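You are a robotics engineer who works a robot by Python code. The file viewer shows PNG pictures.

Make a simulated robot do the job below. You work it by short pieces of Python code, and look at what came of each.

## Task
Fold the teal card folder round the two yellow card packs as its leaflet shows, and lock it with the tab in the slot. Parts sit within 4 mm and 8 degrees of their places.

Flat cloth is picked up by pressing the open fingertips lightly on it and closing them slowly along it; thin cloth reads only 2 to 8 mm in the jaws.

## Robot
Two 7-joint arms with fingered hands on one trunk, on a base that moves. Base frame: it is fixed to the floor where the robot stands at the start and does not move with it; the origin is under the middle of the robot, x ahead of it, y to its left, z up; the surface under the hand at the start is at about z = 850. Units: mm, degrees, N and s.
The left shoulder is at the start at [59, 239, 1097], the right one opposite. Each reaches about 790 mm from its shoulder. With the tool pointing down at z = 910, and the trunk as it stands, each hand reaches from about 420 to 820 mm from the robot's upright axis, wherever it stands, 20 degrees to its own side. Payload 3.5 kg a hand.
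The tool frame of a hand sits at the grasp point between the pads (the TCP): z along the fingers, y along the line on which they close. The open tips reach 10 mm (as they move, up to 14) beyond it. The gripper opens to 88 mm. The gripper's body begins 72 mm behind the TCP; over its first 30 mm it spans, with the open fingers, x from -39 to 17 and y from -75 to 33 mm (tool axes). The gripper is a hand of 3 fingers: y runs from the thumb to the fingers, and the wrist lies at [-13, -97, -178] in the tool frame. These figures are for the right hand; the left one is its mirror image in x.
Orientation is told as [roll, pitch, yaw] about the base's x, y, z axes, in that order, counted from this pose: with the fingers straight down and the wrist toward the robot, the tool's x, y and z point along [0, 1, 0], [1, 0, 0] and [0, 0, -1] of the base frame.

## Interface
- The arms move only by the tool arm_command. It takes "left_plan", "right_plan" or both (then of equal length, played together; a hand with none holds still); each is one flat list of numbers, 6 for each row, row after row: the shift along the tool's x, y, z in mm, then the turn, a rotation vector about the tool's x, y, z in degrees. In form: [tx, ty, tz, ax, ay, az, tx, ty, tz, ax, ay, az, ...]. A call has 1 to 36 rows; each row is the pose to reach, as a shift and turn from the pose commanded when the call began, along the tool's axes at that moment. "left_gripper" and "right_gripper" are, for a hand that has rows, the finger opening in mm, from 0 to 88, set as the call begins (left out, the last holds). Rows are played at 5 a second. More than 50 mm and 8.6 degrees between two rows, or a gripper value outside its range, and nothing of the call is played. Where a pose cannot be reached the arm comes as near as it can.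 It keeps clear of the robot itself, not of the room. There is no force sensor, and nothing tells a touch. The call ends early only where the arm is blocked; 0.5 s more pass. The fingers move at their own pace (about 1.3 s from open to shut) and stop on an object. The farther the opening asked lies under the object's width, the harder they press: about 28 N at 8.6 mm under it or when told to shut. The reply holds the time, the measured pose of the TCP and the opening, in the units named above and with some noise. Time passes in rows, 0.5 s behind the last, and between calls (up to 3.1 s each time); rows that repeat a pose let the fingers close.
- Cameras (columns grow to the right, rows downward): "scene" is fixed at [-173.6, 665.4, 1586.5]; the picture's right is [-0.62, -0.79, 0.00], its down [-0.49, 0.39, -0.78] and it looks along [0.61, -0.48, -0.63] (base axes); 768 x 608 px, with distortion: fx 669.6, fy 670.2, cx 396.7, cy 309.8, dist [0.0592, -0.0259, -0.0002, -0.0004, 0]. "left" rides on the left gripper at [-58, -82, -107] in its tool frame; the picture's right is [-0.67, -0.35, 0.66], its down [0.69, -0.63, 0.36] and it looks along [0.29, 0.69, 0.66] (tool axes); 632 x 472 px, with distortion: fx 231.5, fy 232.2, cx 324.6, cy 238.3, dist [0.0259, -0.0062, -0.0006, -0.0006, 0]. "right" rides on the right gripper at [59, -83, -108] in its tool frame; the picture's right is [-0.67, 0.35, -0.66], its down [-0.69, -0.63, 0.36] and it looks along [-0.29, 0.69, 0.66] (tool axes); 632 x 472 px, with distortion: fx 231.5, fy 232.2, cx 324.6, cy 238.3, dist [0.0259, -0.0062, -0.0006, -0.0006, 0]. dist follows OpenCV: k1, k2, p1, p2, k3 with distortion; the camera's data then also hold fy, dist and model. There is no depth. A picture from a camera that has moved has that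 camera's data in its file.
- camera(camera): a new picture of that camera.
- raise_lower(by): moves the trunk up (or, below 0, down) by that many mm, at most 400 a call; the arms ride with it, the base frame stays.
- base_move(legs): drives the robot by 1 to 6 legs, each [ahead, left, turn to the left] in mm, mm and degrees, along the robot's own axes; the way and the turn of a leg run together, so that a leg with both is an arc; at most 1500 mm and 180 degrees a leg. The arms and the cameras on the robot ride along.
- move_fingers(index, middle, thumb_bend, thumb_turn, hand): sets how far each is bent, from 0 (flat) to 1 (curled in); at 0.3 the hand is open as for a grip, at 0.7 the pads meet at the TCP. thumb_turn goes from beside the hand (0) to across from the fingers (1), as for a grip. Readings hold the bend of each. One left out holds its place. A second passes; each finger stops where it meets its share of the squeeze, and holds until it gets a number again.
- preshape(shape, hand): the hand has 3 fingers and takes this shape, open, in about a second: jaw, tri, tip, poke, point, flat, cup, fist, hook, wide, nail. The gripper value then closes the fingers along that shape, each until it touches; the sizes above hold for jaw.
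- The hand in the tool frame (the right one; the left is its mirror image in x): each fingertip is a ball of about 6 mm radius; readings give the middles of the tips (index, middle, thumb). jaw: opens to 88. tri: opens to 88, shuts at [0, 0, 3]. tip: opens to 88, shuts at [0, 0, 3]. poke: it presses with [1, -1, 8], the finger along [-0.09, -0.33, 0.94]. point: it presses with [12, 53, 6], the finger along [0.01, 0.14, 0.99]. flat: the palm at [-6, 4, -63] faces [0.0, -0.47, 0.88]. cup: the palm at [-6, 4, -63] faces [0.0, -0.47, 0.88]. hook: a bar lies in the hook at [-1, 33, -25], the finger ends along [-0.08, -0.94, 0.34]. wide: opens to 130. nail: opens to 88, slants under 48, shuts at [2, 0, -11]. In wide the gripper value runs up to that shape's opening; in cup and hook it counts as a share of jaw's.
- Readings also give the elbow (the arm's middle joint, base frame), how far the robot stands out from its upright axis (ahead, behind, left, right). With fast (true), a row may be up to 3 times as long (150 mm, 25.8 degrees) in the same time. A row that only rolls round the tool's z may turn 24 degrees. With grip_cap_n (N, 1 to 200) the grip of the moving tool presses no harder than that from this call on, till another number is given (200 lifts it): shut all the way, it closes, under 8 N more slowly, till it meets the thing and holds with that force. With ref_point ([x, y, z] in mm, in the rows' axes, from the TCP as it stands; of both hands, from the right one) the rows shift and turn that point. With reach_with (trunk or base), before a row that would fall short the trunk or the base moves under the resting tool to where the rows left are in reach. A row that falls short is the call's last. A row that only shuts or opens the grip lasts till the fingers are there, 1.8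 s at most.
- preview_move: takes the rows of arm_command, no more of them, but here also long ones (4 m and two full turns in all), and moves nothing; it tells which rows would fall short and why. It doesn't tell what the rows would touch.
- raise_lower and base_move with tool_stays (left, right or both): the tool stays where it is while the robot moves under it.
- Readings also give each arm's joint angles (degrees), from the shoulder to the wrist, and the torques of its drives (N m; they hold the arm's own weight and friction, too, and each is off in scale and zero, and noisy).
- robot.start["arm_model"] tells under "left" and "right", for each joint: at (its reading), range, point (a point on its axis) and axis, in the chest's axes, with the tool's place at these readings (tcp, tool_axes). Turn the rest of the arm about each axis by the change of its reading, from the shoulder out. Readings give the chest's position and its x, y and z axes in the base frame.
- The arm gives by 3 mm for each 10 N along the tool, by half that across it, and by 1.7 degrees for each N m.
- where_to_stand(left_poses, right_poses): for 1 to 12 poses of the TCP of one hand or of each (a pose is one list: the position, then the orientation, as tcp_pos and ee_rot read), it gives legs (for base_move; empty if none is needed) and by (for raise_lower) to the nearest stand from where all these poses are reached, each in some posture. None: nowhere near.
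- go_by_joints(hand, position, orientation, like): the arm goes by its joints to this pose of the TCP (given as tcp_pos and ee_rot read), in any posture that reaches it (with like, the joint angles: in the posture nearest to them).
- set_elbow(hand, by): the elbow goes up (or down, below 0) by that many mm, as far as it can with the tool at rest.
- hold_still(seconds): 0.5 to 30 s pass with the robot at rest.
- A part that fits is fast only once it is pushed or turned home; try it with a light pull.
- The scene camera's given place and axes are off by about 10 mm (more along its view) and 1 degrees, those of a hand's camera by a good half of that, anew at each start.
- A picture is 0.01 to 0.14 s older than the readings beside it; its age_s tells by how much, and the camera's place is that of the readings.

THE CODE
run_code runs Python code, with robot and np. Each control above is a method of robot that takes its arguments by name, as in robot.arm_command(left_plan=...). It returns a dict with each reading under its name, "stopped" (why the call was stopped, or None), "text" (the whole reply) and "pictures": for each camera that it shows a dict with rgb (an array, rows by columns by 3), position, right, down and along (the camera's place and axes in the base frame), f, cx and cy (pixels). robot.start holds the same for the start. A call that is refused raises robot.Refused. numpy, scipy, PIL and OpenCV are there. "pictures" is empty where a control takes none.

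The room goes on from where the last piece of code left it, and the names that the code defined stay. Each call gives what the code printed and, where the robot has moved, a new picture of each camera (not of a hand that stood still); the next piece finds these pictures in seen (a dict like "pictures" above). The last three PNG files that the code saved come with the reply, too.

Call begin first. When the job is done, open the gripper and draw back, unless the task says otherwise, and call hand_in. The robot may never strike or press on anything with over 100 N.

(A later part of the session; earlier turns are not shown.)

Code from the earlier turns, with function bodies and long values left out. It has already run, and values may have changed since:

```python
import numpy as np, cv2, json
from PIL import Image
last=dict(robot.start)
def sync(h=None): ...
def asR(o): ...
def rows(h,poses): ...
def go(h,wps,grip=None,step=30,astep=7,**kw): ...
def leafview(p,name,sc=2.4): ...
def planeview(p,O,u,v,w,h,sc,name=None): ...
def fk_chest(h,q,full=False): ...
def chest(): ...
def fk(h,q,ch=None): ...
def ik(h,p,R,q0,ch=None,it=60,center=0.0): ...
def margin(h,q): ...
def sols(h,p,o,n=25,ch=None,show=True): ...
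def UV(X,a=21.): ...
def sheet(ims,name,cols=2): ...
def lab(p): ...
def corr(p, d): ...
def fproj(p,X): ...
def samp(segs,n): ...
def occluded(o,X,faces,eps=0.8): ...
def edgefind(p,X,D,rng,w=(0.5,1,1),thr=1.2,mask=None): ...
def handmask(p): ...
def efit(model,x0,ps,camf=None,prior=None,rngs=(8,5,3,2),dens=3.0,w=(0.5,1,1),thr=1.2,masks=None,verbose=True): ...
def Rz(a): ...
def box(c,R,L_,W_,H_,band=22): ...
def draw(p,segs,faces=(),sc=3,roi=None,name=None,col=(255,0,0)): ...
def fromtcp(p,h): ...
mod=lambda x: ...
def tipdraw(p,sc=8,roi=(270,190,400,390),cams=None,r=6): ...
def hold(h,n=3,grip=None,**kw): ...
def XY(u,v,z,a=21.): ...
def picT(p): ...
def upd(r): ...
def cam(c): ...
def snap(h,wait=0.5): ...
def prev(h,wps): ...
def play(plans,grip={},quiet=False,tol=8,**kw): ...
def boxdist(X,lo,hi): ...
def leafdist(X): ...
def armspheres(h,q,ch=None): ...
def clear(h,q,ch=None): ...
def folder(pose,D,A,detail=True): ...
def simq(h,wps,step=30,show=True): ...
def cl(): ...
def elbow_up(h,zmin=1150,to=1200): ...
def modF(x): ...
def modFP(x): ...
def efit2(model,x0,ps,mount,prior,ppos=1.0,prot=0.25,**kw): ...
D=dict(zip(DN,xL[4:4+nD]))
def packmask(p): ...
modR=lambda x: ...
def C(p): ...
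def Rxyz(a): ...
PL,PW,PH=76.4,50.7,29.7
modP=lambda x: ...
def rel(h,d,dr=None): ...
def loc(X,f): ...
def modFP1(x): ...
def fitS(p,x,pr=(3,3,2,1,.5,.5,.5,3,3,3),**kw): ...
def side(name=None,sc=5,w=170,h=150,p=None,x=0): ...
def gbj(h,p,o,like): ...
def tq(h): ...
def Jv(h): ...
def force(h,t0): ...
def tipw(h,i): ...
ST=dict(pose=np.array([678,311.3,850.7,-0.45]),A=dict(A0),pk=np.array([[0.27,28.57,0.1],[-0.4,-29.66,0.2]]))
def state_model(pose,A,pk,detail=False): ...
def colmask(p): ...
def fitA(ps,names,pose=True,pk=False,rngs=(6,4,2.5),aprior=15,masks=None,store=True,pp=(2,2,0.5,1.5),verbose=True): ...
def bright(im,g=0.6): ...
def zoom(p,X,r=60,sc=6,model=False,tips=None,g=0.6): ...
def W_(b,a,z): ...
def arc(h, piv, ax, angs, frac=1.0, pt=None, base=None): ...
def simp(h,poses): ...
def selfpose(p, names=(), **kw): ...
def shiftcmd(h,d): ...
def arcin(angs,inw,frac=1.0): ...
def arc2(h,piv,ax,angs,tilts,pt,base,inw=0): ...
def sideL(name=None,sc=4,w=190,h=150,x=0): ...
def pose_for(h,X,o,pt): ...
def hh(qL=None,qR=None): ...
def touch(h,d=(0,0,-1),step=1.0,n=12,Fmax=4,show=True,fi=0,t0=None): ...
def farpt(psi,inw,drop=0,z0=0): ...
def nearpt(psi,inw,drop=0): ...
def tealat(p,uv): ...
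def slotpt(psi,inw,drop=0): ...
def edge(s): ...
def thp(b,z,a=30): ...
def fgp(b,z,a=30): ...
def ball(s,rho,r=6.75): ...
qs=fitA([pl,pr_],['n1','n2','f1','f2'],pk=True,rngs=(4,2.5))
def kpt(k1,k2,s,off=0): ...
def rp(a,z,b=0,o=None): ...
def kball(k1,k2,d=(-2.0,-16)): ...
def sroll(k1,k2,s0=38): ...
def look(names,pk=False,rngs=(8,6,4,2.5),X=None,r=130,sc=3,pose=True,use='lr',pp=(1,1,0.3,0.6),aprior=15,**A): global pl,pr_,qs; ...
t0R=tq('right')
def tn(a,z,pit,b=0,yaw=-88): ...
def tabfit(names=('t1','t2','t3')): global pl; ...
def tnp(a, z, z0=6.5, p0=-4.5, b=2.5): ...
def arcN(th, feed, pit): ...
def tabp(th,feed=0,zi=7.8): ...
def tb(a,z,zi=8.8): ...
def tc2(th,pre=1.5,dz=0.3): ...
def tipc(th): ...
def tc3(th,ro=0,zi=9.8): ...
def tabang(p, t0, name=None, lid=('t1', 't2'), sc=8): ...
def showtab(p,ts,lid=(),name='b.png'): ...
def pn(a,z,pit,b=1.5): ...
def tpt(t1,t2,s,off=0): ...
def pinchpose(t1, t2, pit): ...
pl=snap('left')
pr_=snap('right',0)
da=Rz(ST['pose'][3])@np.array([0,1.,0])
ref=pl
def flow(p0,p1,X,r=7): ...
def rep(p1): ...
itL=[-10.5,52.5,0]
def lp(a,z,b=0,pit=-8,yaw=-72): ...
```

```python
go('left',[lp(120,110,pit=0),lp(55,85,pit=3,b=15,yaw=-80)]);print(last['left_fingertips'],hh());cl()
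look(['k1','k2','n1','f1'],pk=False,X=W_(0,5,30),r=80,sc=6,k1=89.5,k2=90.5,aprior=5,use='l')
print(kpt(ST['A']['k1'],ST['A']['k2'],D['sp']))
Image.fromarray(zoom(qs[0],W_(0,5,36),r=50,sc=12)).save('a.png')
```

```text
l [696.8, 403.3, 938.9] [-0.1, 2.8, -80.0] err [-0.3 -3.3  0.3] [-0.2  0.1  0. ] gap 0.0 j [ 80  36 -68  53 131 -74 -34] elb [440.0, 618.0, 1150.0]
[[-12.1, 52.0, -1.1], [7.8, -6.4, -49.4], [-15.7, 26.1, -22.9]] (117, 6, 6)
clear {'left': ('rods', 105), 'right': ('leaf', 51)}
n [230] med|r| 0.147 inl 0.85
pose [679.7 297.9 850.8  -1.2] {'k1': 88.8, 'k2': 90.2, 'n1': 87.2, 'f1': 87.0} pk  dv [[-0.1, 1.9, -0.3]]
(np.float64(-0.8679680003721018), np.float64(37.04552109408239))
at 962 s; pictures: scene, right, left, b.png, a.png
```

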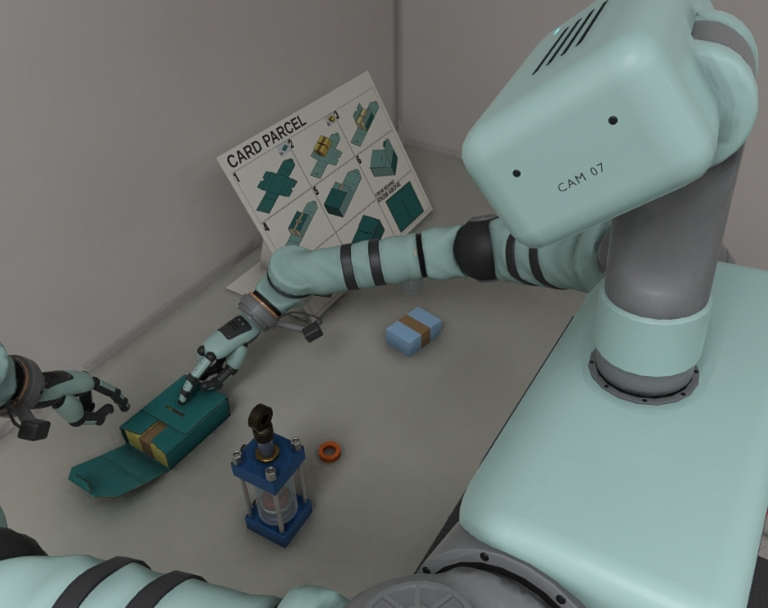

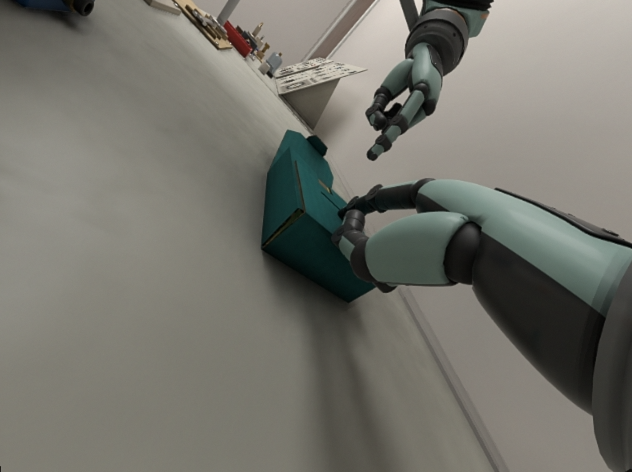

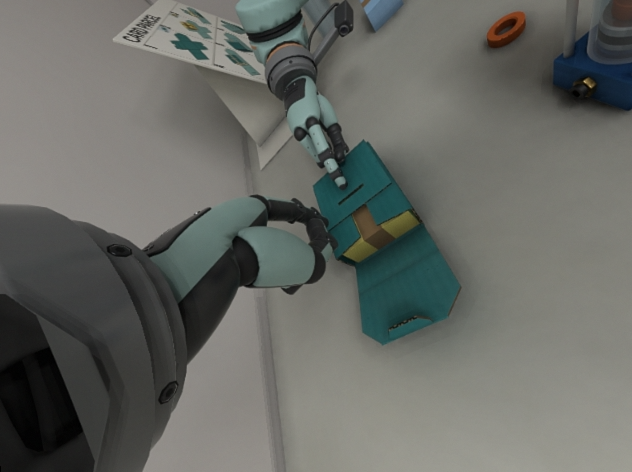

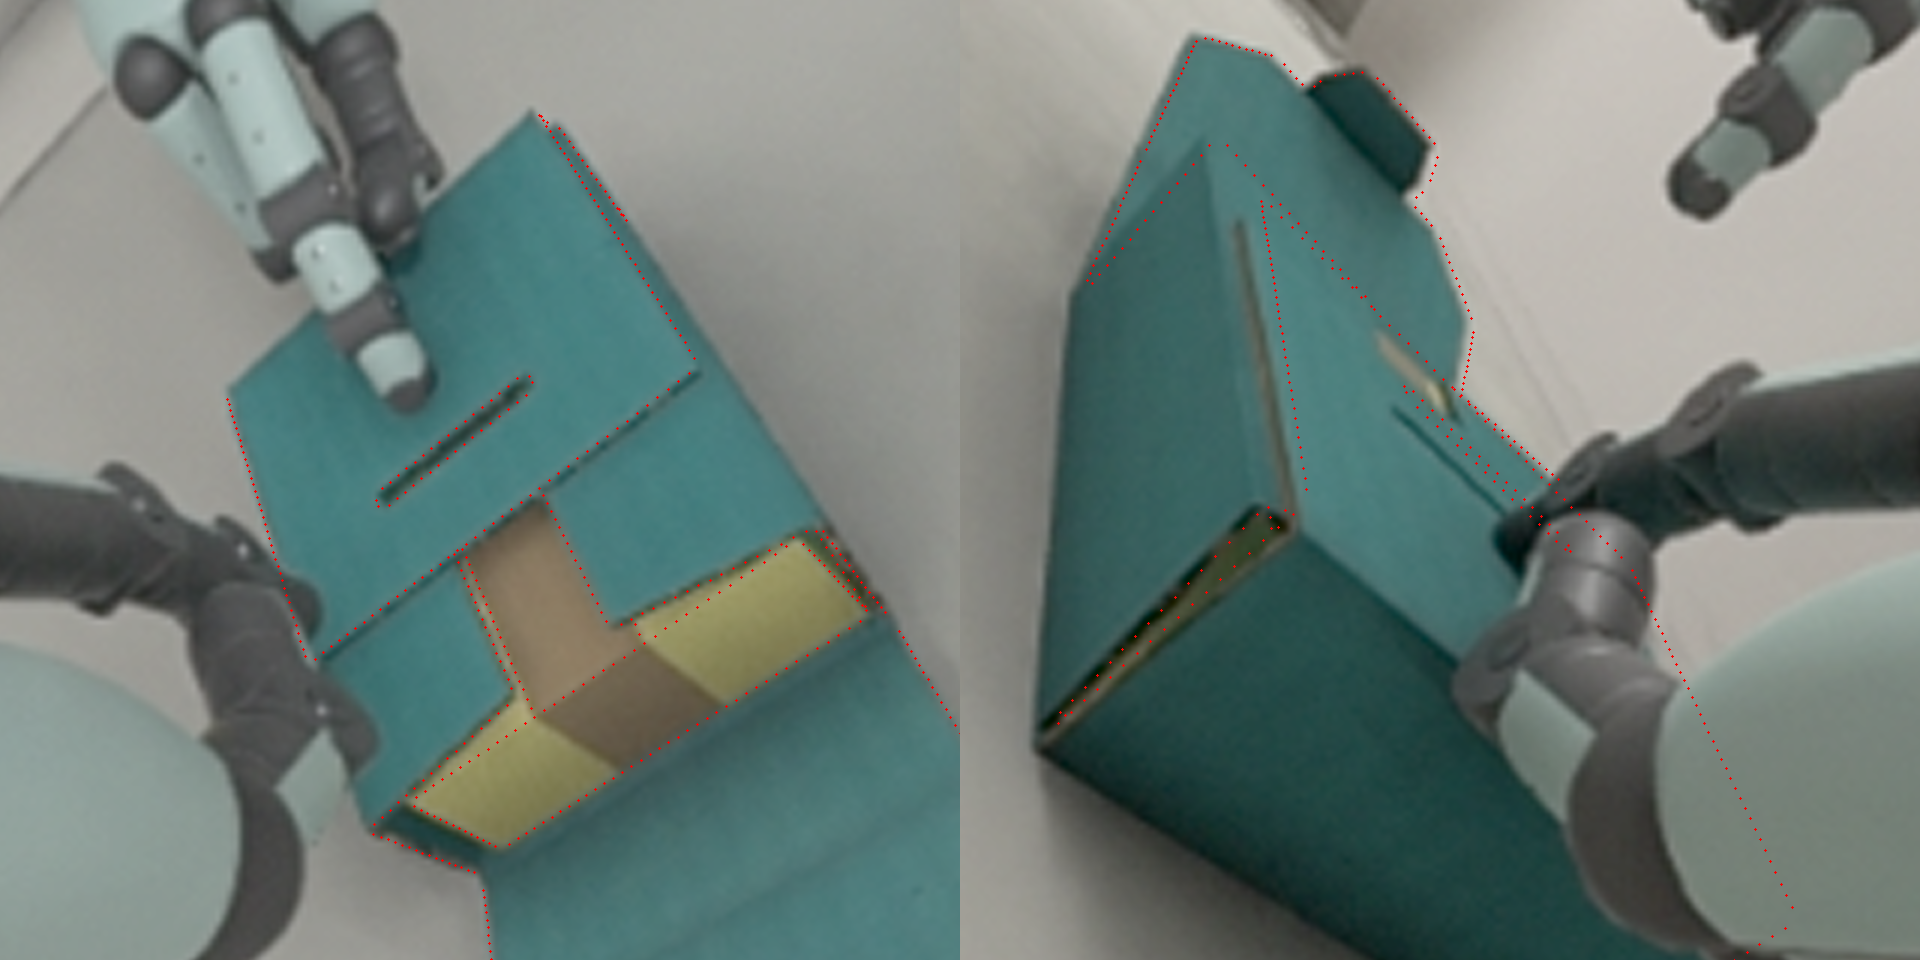

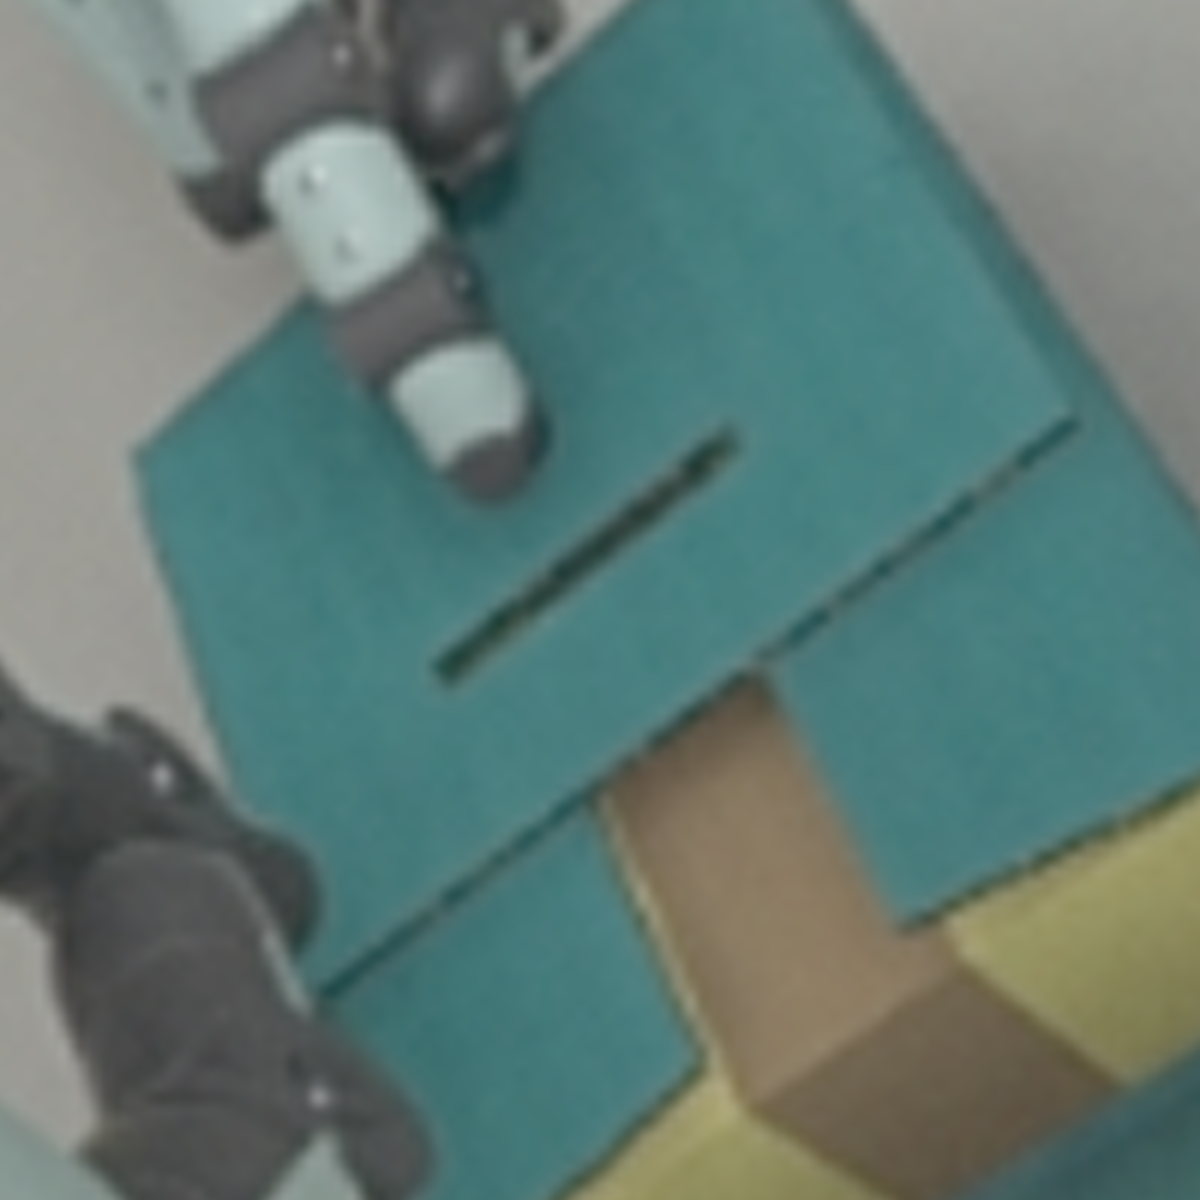

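```python
def roi0(q,X,r):
    u,v=fproj(q,X)[0];H,W=q['rgb'].shape[:2];return int(np.clip(u,r,W-r))-r,int(np.clip(v,r,H-r))-r
from scipy.optimize import least_squares
def tri2(qa,ua,qb,ub,X0):
    f=lambda X:np.r_[fproj(qa,X)[0]-ua,fproj(qb,X)[0]-ub]
    s=least_squares(f,X0);return s.x,np.abs(s.fun).max()
qL=qs[0];qR=C(pr_)
X=W_(0,5,30)
oL=np.array(roi0(qL,X,80));oR_=np.array(roi0(qR,X,80))
pts={'free corner':((700,373),(1239,220)),'wall top':((532,112),(1297,527)),'slot end':((530,382),(1393,410)),'nwall top +a':((826,535),(1203,138)),'nwall top -a':((560,127),(1258,505)),'nwall foot +a':((886,612),(1070,295))}
for k,(a_,b_) in pts.items():
    ua=oL+(np.array(a_)+.5)/6-.5;ub=oR_+(np.array(b_)-[960,0]+.5)/6-.5
    Y,e=tri2(qL,ua,qR,ub,X);print(k,loc(Y,ST['pose']).round(1),round(e,2))
print(loc(qL['position'],ST['pose']).round(),loc(qR['position'],ST['pose']).round())
```

```text
free corner [-42.5  18.4  33.8] 0.55
wall top [-42.5 -61.3  34.6] 0.56
slot end [-17.9  -3.6  34.7] 0.38
nwall top +a [-44.5  56.   31.1] 0.44
nwall top -a [-44.4 -56.2  31.9] 0.1
nwall foot +a [-43.3  53.3  -1. ] 0.65
[-59. 178. 212.] [ -93. -167.   72.]
at 962 s; pictures: none, as the robot has not moved
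```

```python
ref=pl
def rep(p1):
    print('slot ends',flow(ref,p1,W_(17,-3.5,34.5),5),flow(ref,p1,W_(-17,-3.5,34.5),5),'panel corners',flow(ref,p1,W_(42,-61,34.5),5),flow(ref,p1,W_(-42,-61,34.5),5),flow(ref,p1,W_(-42,18.4,34),5),'base',flow(ref,p1,W_(-42,55,0)),flow(ref,p1,W_(-12,50,31)))
for k in range(3):
    go('right',[rel('right',da*1.3)],step=0.7,quiet=True);hold('right',2,quiet=True)
    print('F',force('right',t0R).round(1), loc(tipw('right',0),ST['pose']).round(1))
    p1=snap('left');rep(p1)
```

```text
F [ 0.8 -1.1 10.4] [  0.8 -20.3  38.7]
slot ends [-0.1  0.5] [-0.1  0.5] panel corners [0.  0.1] [-0.1  0.4] [-0.   0.5] base [-0.1  0.3] [0.  0.2]
F [-0.2 -2.6 12. ] [  0.4 -18.9  39.4]
slot ends [-0.5  0.5] [-0.3  0.7] panel corners [-0.2  0.4] [-0.1  0.7] [-0.   0.7] base [-0.1  0.4] [-0.   0.3]
F [ 0.1 -3.6 11.7] [  0.8 -19.9  39.4]
slot ends [-0.6  0.9] [-0.7  1. ] panel corners [-0.1  0.5] [-0.6  0.7] [-0.6  1.1] base [-0.4  0.6] [-0.4  0.5]
at 968 s; pictures: scene
```

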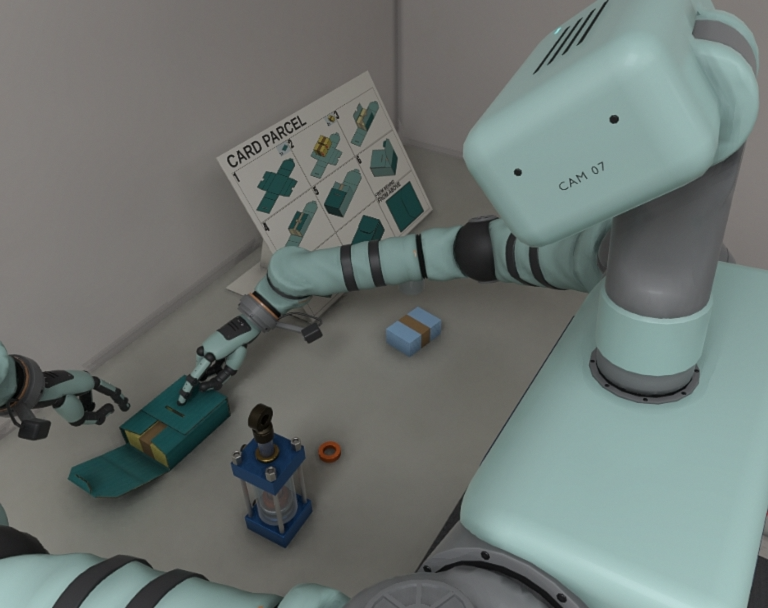

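```python
for k in range(4):
    go('right',[rel('right',[0,0,1.2])],step=0.7,quiet=True);hold('right',1,quiet=True)
    print('F',force('right',t0R).round(1), loc(tipw('right',0),ST['pose']).round(1),last['right_fingertips'][0])
    p1=snap('left');rep(p1)
```

```text
F [ 0.5 -3.7 10.5] [  0.  -16.6  40.1] [12.1, 52.9, -0.3]
slot ends [-0.4  1.1] [-1.1  1.4] panel corners [0.2 0.5] [-0.6  0.8] [-0.6  1.4] base [-0.4  0.8] [-0.4  0.8]
F [-0.5 -2.9  8.2] [  0.5 -17.2  40. ] [11.1, 52.6, -0.1]
slot ends [-0.5  1.3] [-1.4  1.5] panel corners [0.1 0.7] [-0.7  0.8] [-0.6  1.4] base [-0.5  0.8] [-0.4  0.8]
F [-0.3 -2.1  6.2] [  0.7 -17.5  40. ] [12.4, 51.7, 0.1]
slot ends [-0.3  1.2] [-1.   1.2] panel corners [-0.   0.5] [-0.8  0.6] [-0.8  1.3] base [-0.6  0.7] [-0.5  0.5]
F [-0.3 -2.   4.5] [  1.8 -17.4  40.3] [10.9, 52.4, 0.1]
slot ends [-0.1  1.2] [-1.6  1.2] panel corners [0.2 0.2] [-0.9  0.5] [-0.9  1.4] base [-0.8  0.8] [-0.6  0.5]
at 973 s; pictures: scene, right
```

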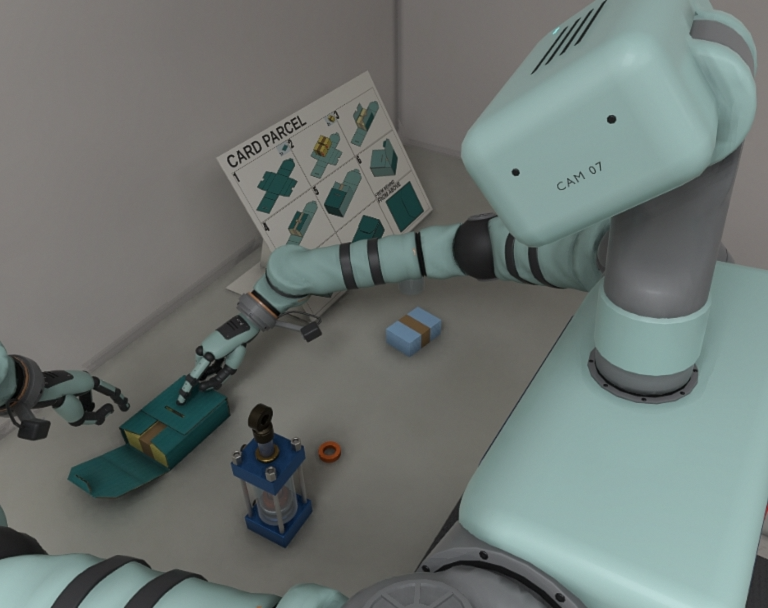

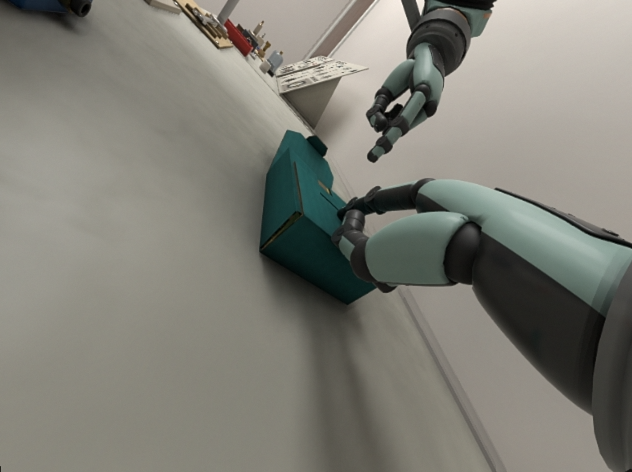

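```python
for k in range(3):
    go('right',[rel('right',np.array([0,0,1.0])+da*0.6)],step=0.7,quiet=True);hold('right',1,quiet=True)
    print('F',force('right',t0R).round(1), loc(tipw('right',0),ST['pose']).round(1),last['right_fingertips'][0])
    p1=snap('left');rep(p1)
pr_=snap('right',0)
sheet([zoom(p1,X,r=80,sc=6),zoom(pr_,X,r=80,sc=6)],'b.png',2)
```

```text
F [-0.6 -1.4  3.2] [ -0.5 -16.2  39. ] [11.5, 51.5, 0.3]
slot ends [-0.3  1.4] [-2.   1.5] panel corners [0.1 0.6] [-1.3  0.9] [-0.9  1.6] base [-0.9  0.5] [-0.7  0.2]
F [-0.9 -2.4  3.4] [  0.3 -16.1  39.5] [11.8, 51.9, -0.1]
slot ends [-0.1  2. ] [-2.3  2.2] panel corners [0.2 1. ] [-1.4  1.2] [-1.   2.3] base [-1.   0.6] [-0.8  0.2]
F [-0.2 -1.6  1.5] [  1.5 -15.9  41.9] [10.5, 53.4, 0.2]
slot ends [-0.1  0.9] [-1.   0.9] panel corners [-0.3  1.2] [-1.3  1.6] [-0.9  1.2] base [-0.9  0.5] [-0.8  0.3]
at 980 s; pictures: scene, b.png
```

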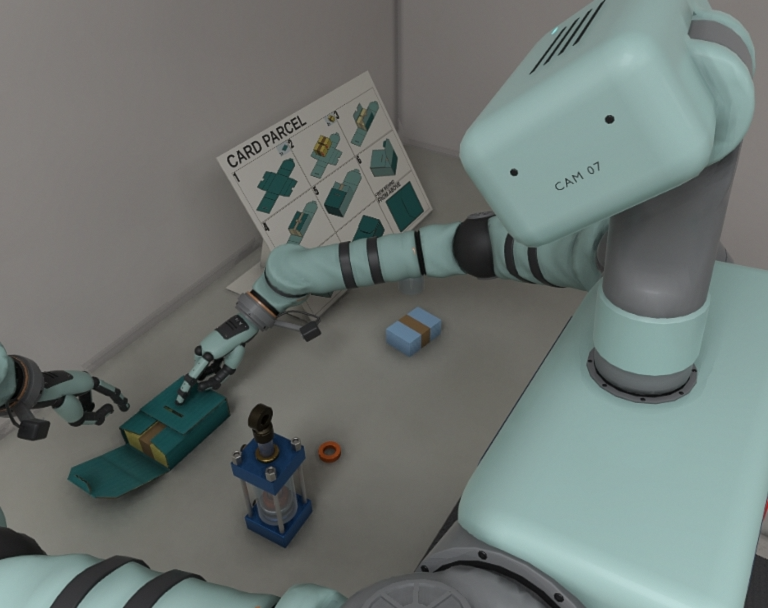

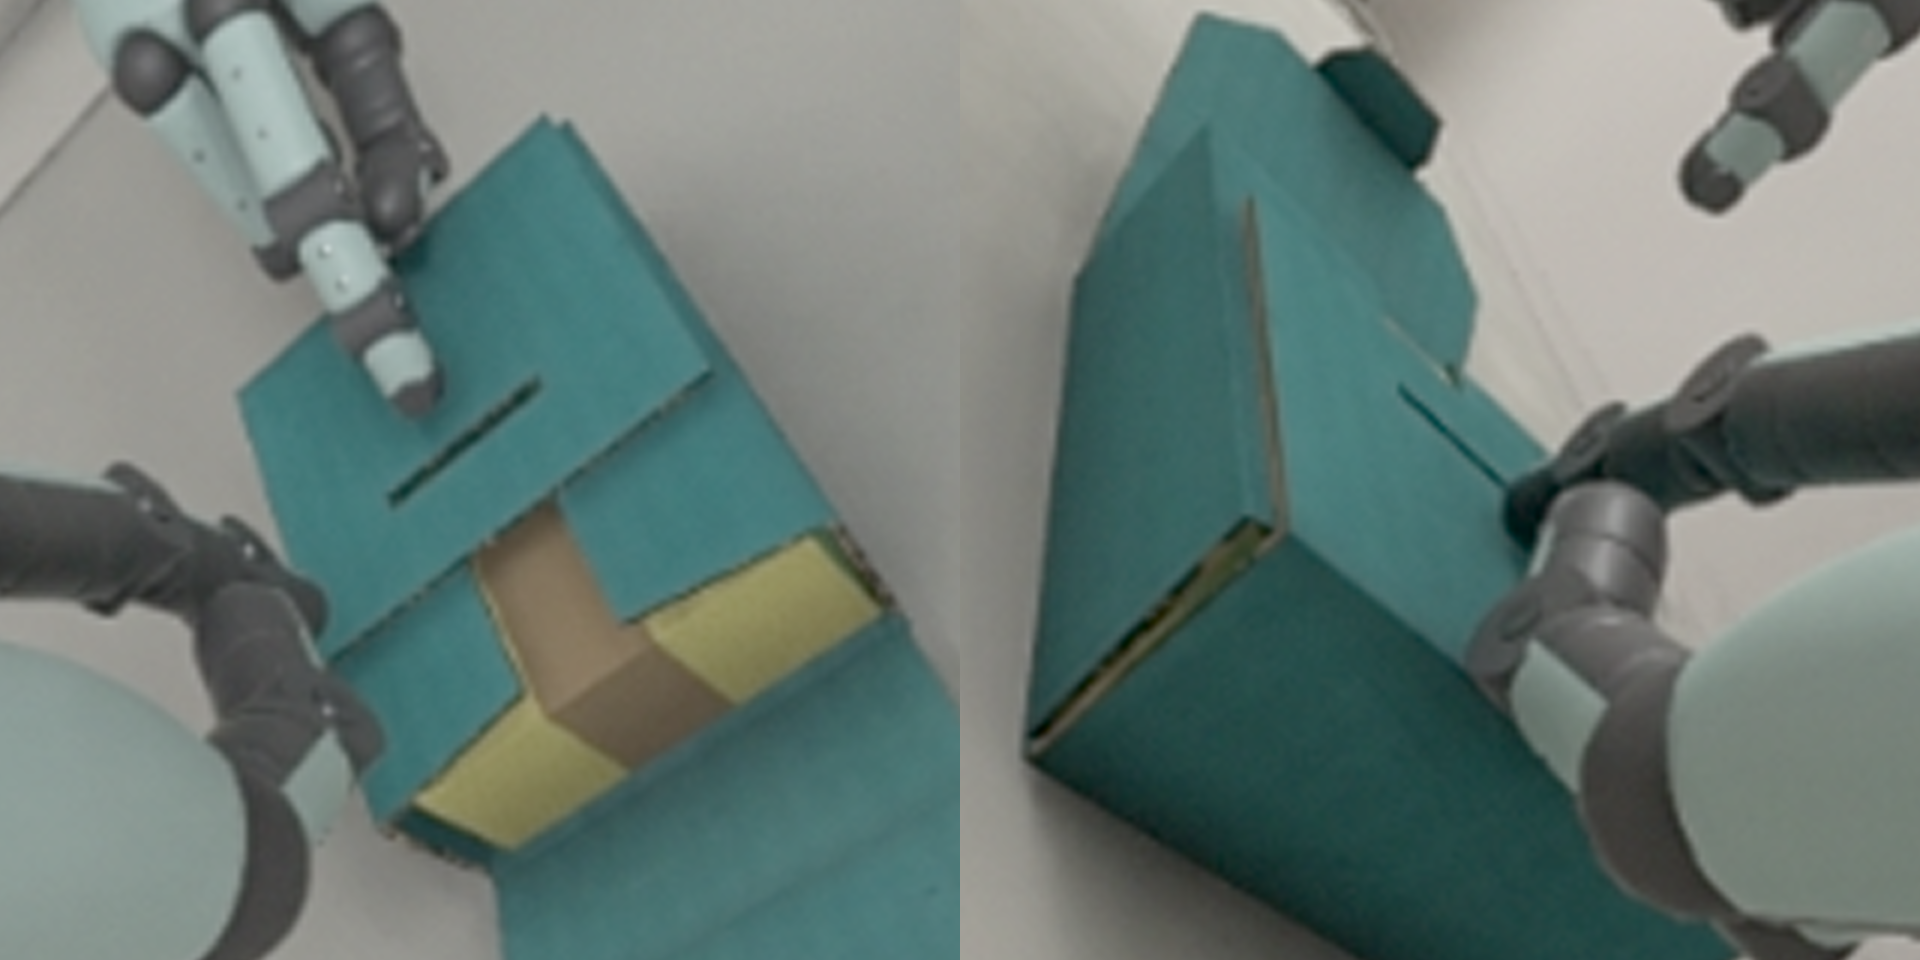

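```python
for k in range(2):
    go('right',[rel('right',np.array([0,0,-0.2])+da*1.0)],step=0.7,quiet=True);hold('right',1,quiet=True)
    print('F',force('right',t0R).round(1), loc(tipw('right',0),ST['pose']).round(1),last['right_fingertips'][0])
    p1=snap('left');rep(p1)
pr_=snap('right',0)
sheet([zoom(p1,X,r=80,sc=6),zoom(pr_,X,r=80,sc=6)],'b.png',2)
```

```text
F [-0.9 -2.3  2.4] [  0.5 -14.3  42.1] [12.2, 52.5, 0.1]
slot ends [-0.1  1.2] [-1.3  1.5] panel corners [-0.4  1.4] [-1.2  1.7] [-0.9  1.6] base [-0.9  0.6] [-0.7  0.3]
F [-0.3 -2.1  2. ] [  0.8 -15.8  39.9] [10.8, 51.2, 0.1]
slot ends [-0.4  1.9] [-1.3  2.1] panel corners [-0.5  1.6] [-1.2  1.8] [-1.   2.2] base [-0.9  0.6] [-0.7  0.2]
at 983 s; pictures: scene, right, b.png
```

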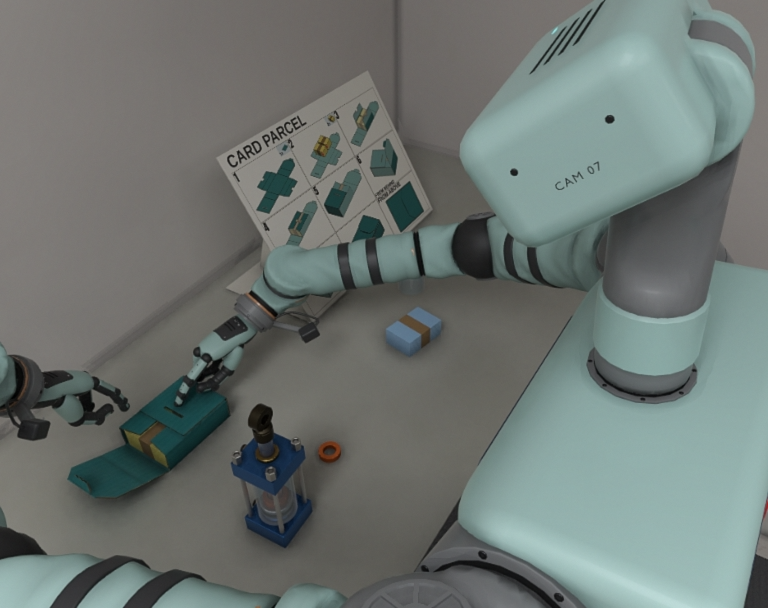

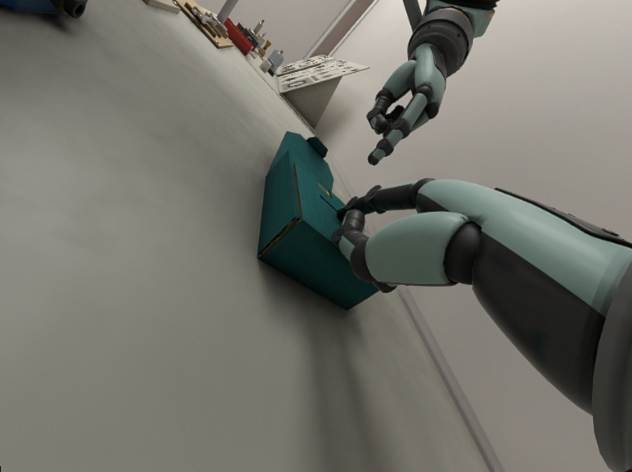

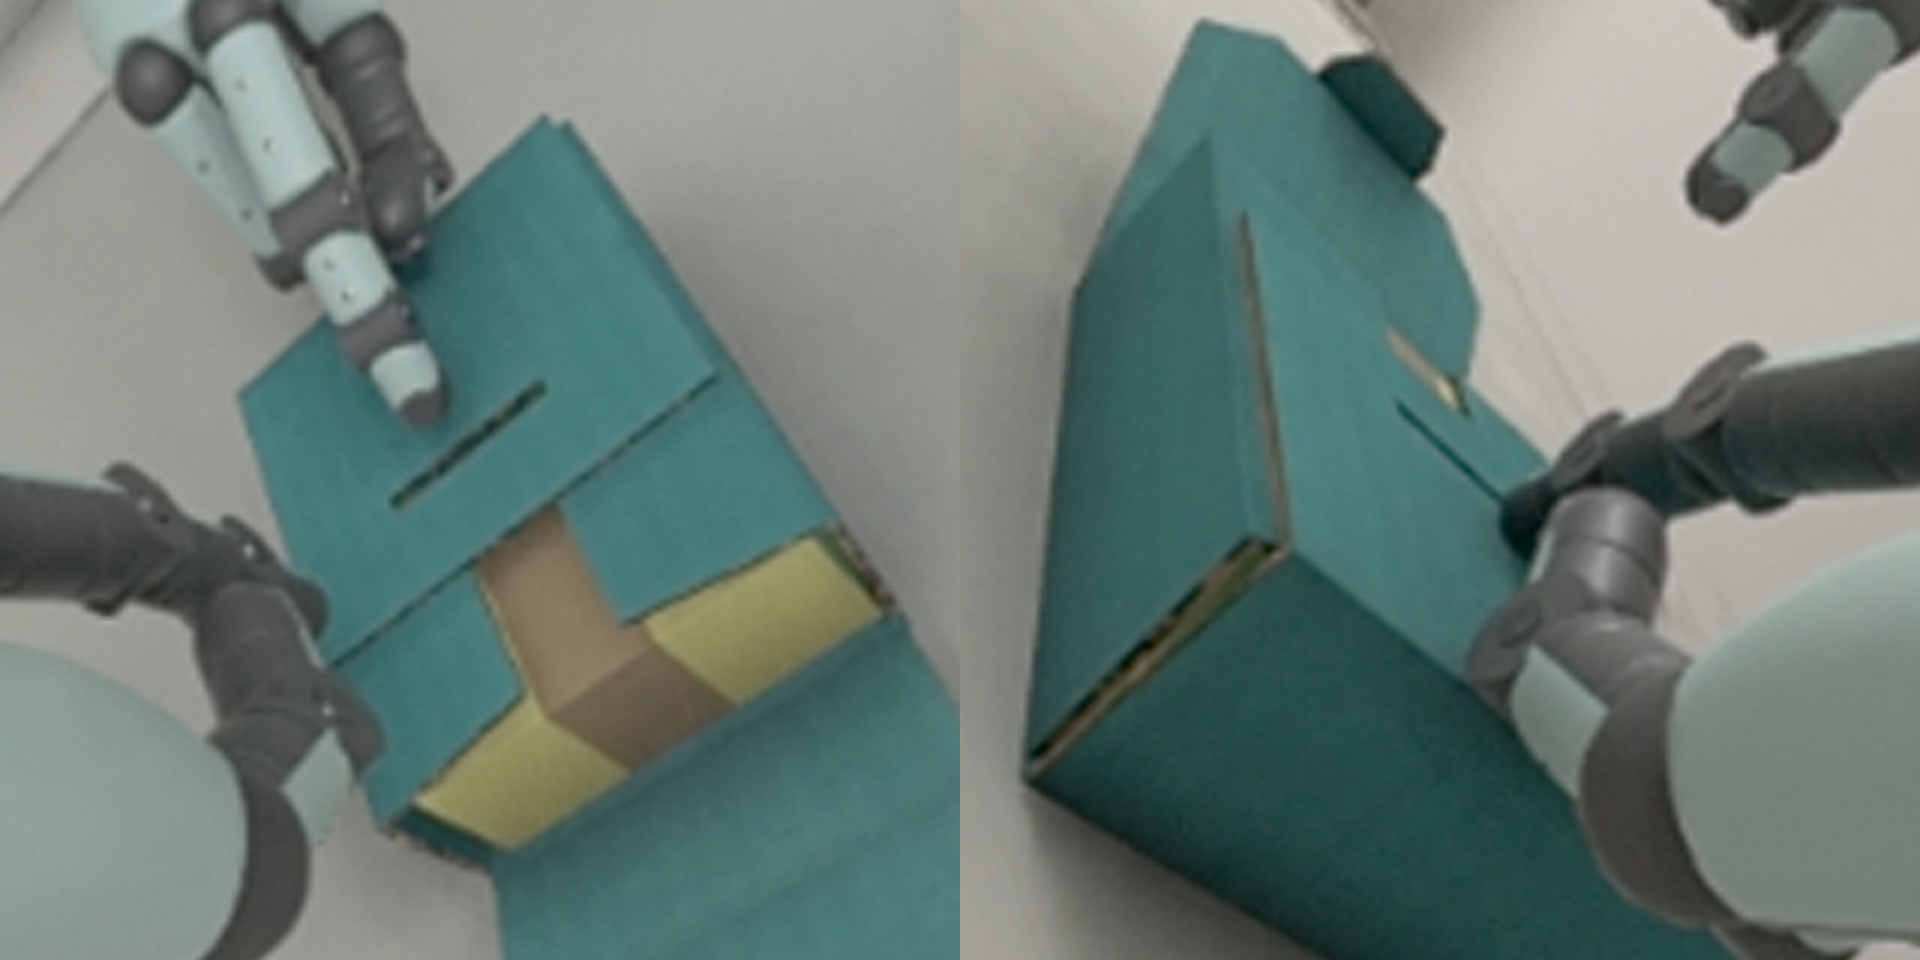

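```python
go('right',[rel('right',np.array([0,0,-5.0])+da*0.3)],step=1,quiet=True);hold('right',1,quiet=True)
print('F',force('right',t0R).round(1), loc(tipw('right',0),ST['pose']).round(1),last['right_fingertips'][0])
p1=snap('left');rep(p1)
itL=[-11.5,52.3,-0.3]
w=[lp(120,95),lp(175,75),lp(172,40)]
simq('left',w)
go('left',w);cl()
elbow_up('left',1150,1200);cl()
look(['t1','t2','n1'],pk=False,X=W_(0,110,25),r=100,sc=5,k1=88,k2=94,aprior=5)
print(tpt(ST['A']['t1'],ST['A']['t2'],57.75),loc(tipw('left',0),ST['pose']).round(1),selfpose(pl)[2][0])
```

```text
F [ 0.4 -3.3  6.5] [  0.7 -10.9  39.3] [12.0, 54.6, -0.6]
slot ends [-1.   4.8] [-1.3  5. ] panel corners [-0.4  4.1] [-1.3  4.4] [-0.7  5. ] base [-0.5  1.1] [-0.5  1. ]
 sim left [ 62.  50. -58.  61. 136. -66. -51.] clear ('rods', 57) margin 27 err 0.4
l [678.9, 521.8, 884.1] [-0.2, -7.9, -72.0] err [ 0.6 -0.8  0.8] [ 0.   0.2 -0. ] gap 0.0 j [ 63  50 -60  61 137 -65 -51] elb [380.0, 715.0, 1108.0]
clear {'left': ('rods', 61), 'right': ('leaf', 53)}
 elbow -> [393.0, 711.0, 1157.0] None
clear {'left': ('rods', 86), 'right': ('leaf', 54)}
n [240, 121] med|r| 0.387 inl 0.8
pose [679.7 297.9 850.9  -1.4] {'t1': 21.2, 't2': 3.0, 'n1': 90.7} pk  dv [[0.2, 0.5, 0.3], [-2.0, 3.8, -0.1]]
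(np.float64(146.06895133956203), np.float64(37.59421317052405)) [  0.1 170.2  40.7] [  0.3 171.2  40.9]
at 990 s; pictures: scene, right, left, b.png
```

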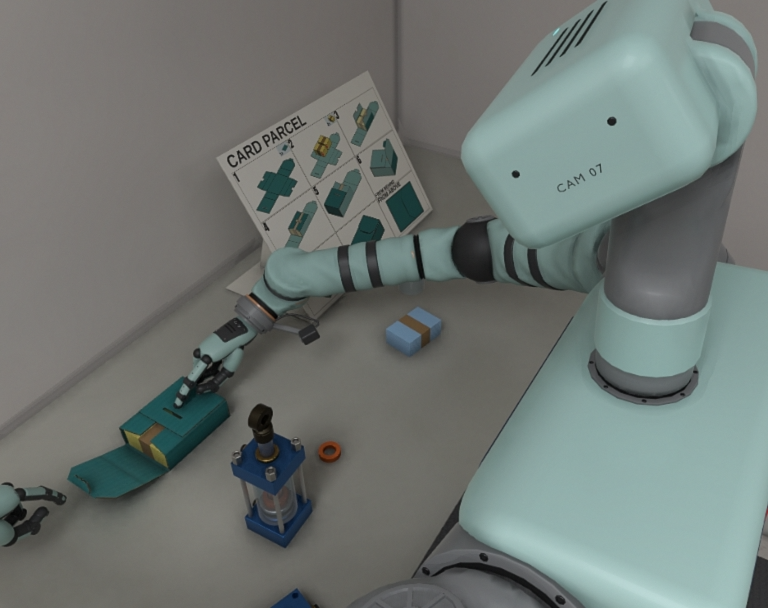

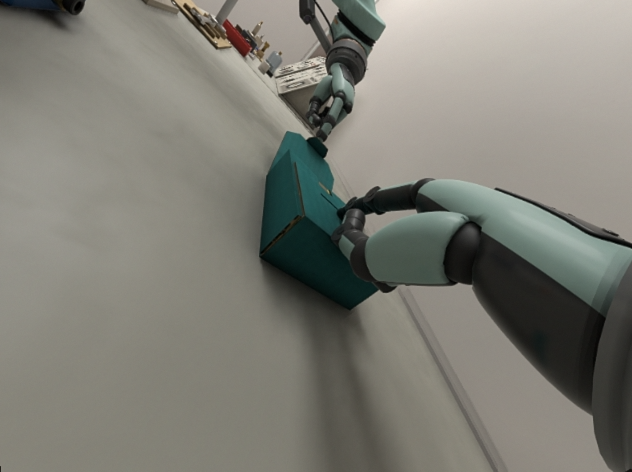

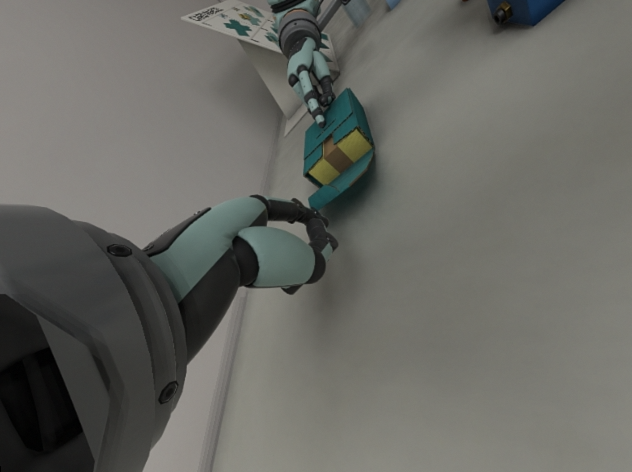

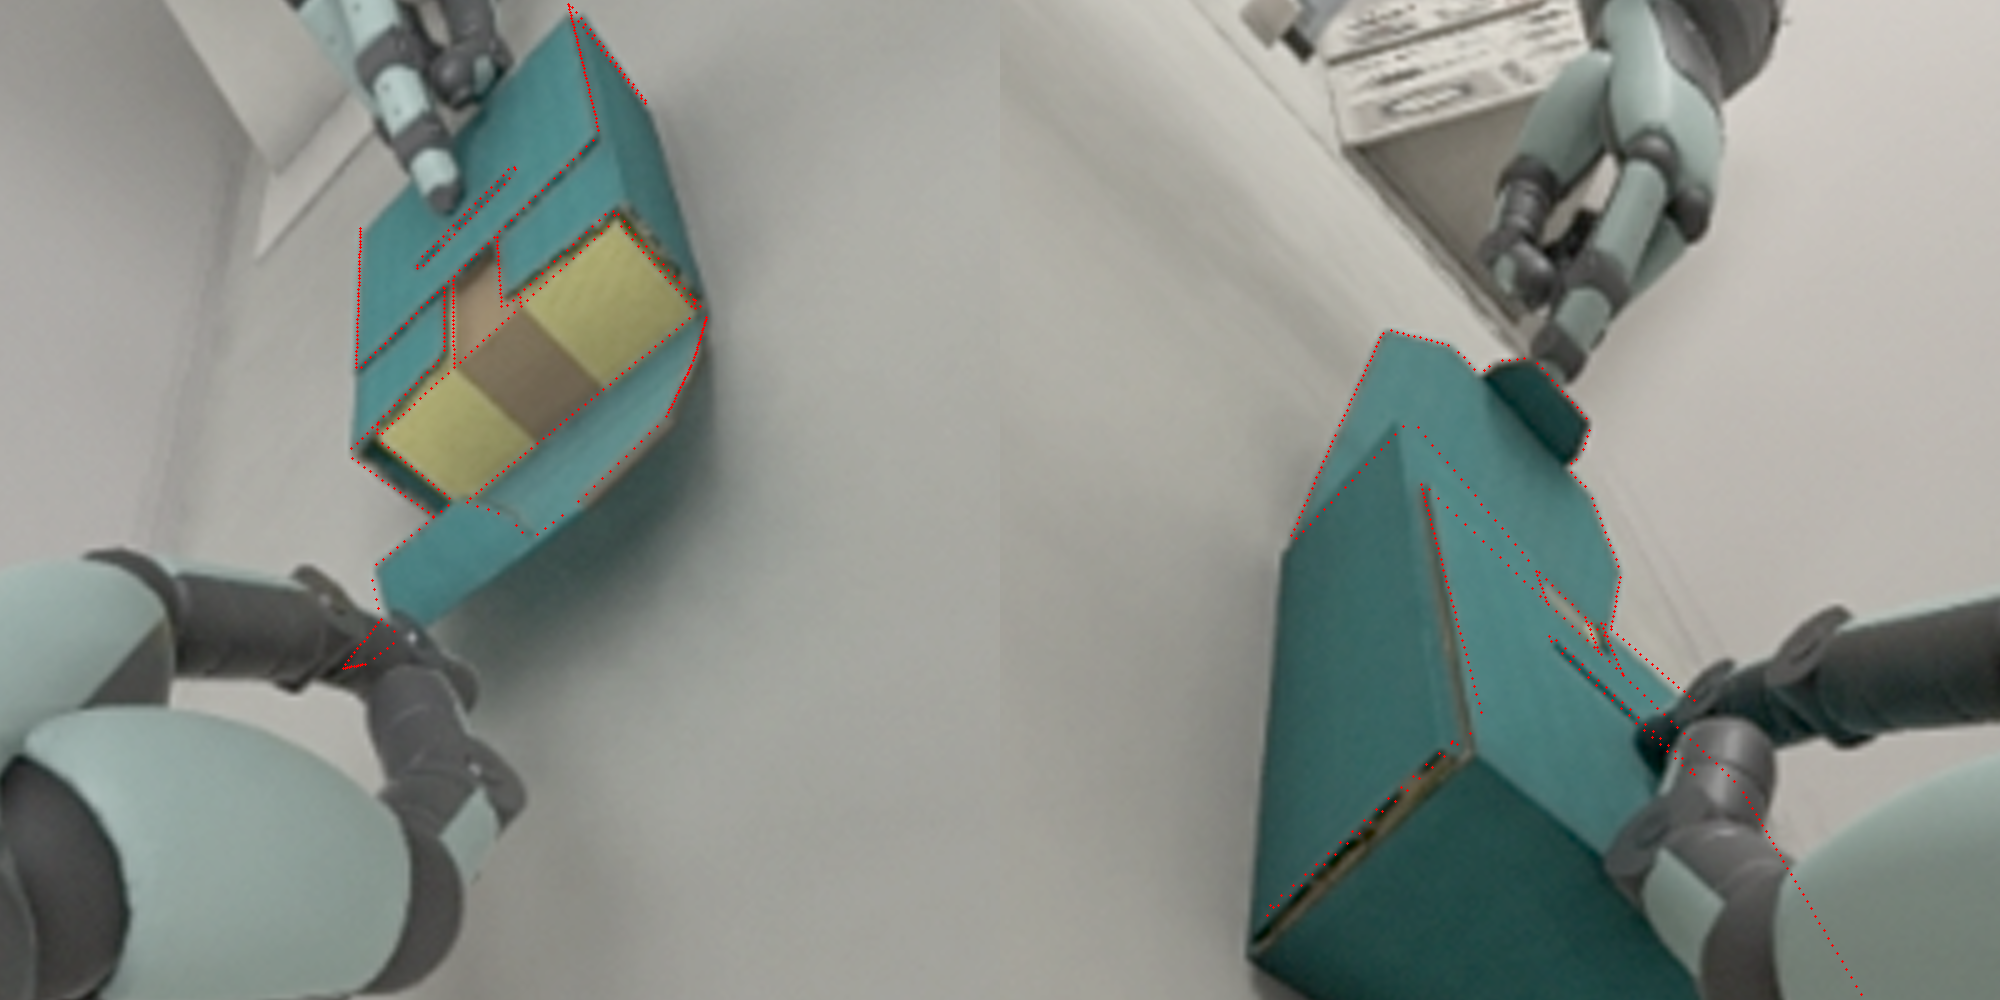

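```python
go('right',[rel('right',-da*2.0+[0,0,-1])],step=0.7,quiet=True);hold('right',1,quiet=True)
print('F',force('right',t0R).round(1), loc(tipw('right',0),ST['pose']).round(1),last['right_fingertips'][0])
PIT,YAW=-14,-68
def lp(a,z,b=0,pit=None,yaw=None): return pose_for('left',W_(b,a,z),[0,PIT if pit is None else pit,YAW if yaw is None else yaw],itL)
def lball(t1,t2,dn=15,rad=7.5,tilt=20):
    # ball centre such that the lid's end lies on the finger dn above the ball, or the ball on the lid's face
    ph=t1+t2;ea,ez=tpt(t1,t2,57.75,1.5)
    if ph<90-tilt:
        t=np.radians(tilt);return ea+rad*np.cos(t)-dn*np.sin(t),ez-rad*np.sin(t)-dn*np.cos(t)
    return tpt(t1,t2,57.75-dn,1.5+6)
for t in [(21,3),(30,6),(40,10),(50,15),(60,20),(70,25),(80,30),(90,35)]: print(t,np.round(lball(*t),1))
simq('left',[lp(165,22),lp(*lball(21,3)),lp(*lball(40,10)),lp(*lball(60,20)),lp(*lball(90,35))])
```

```text
F [ 1.2 -0.1  8.9] [  1.8 -13.1  40.4] [10.1, 53.4, -0.5]
(21, 3) [148.7  19.3]
(30, 6) [140.4  35.3]
(40, 10) [127.2  51.4]
(50, 15) [109.9  64.5]
(60, 20) [91.6 74.1]
(70, 25) [74.4 79.4]
(80, 30) [56.6 80.7]
(90, 35) [39.1 77.8]
 sim left [ 82.  48. -92.  75. 151. -31. -54.] clear ('rods', 49) margin 4 err 0.2
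at 992 s; pictures: scene
```

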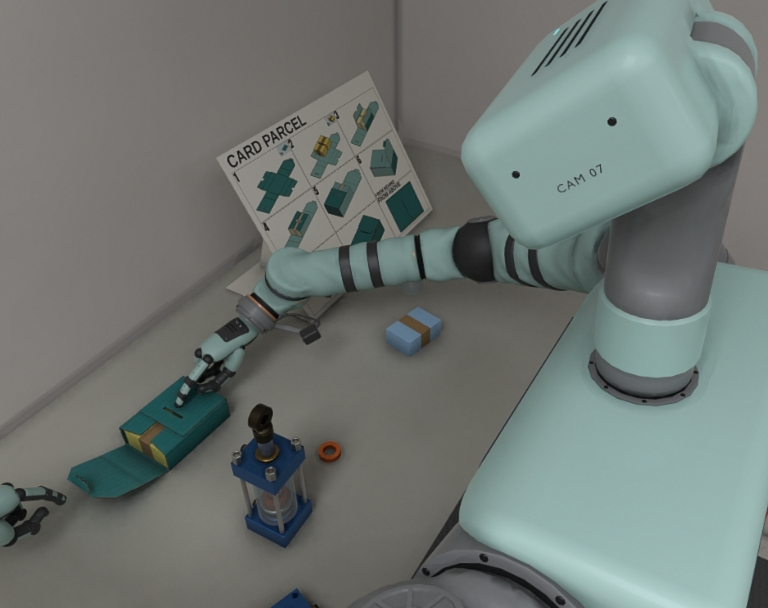

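```python
go('left',[lp(165,22)],quiet=True);t0L=tq('left')
go('left',[lp(*lball(21,3))],step=4,quiet=True);hold('left',1,quiet=True);print(force('left',t0L).round(1))
go('left',[lp(*lball(25,4)),lp(*lball(30,6)),lp(*lball(35,8)),lp(*lball(40,10))],step=4);cl()
look(['t1','t2'],pk=False,X=W_(0,110,45),r=100,sc=5,t1=40,t2=10,k1=90,k2=92,n1=87,aprior=8,pose=False)
print(tpt(ST['A']['t1'],ST['A']['t2'],57.75),loc(tipw('left',0),ST['pose']).round(1))
```

```text
[-0.1  0.  -0.3]
l [674.9, 475.9, 890.3] [-0.2, -13.6, -68.1] err [ 0.5 -0.4  1. ] [ 0.3  0.3 -0.1] gap 80.5 j [ 66  52 -69  70 141 -48 -52] elb [381.0, 718.0, 1121.0]
clear {'left': ('rods', 56), 'right': ('leaf', 53)}
n [183, 136] med|r| 0.431 inl 0.8
pose [679.7 297.9 850.9  -1.4] {'t1': 38.4, 't2': 12.6} pk  dv [[0.2, 2.5, -0.9], [-1.1, 1.9, -0.3]]
(np.float64(123.95615886869508), np.float64(68.84563676425697)) [  0.8 125.9  51.7]
at 998 s; pictures: scene, right, left, b.png
```

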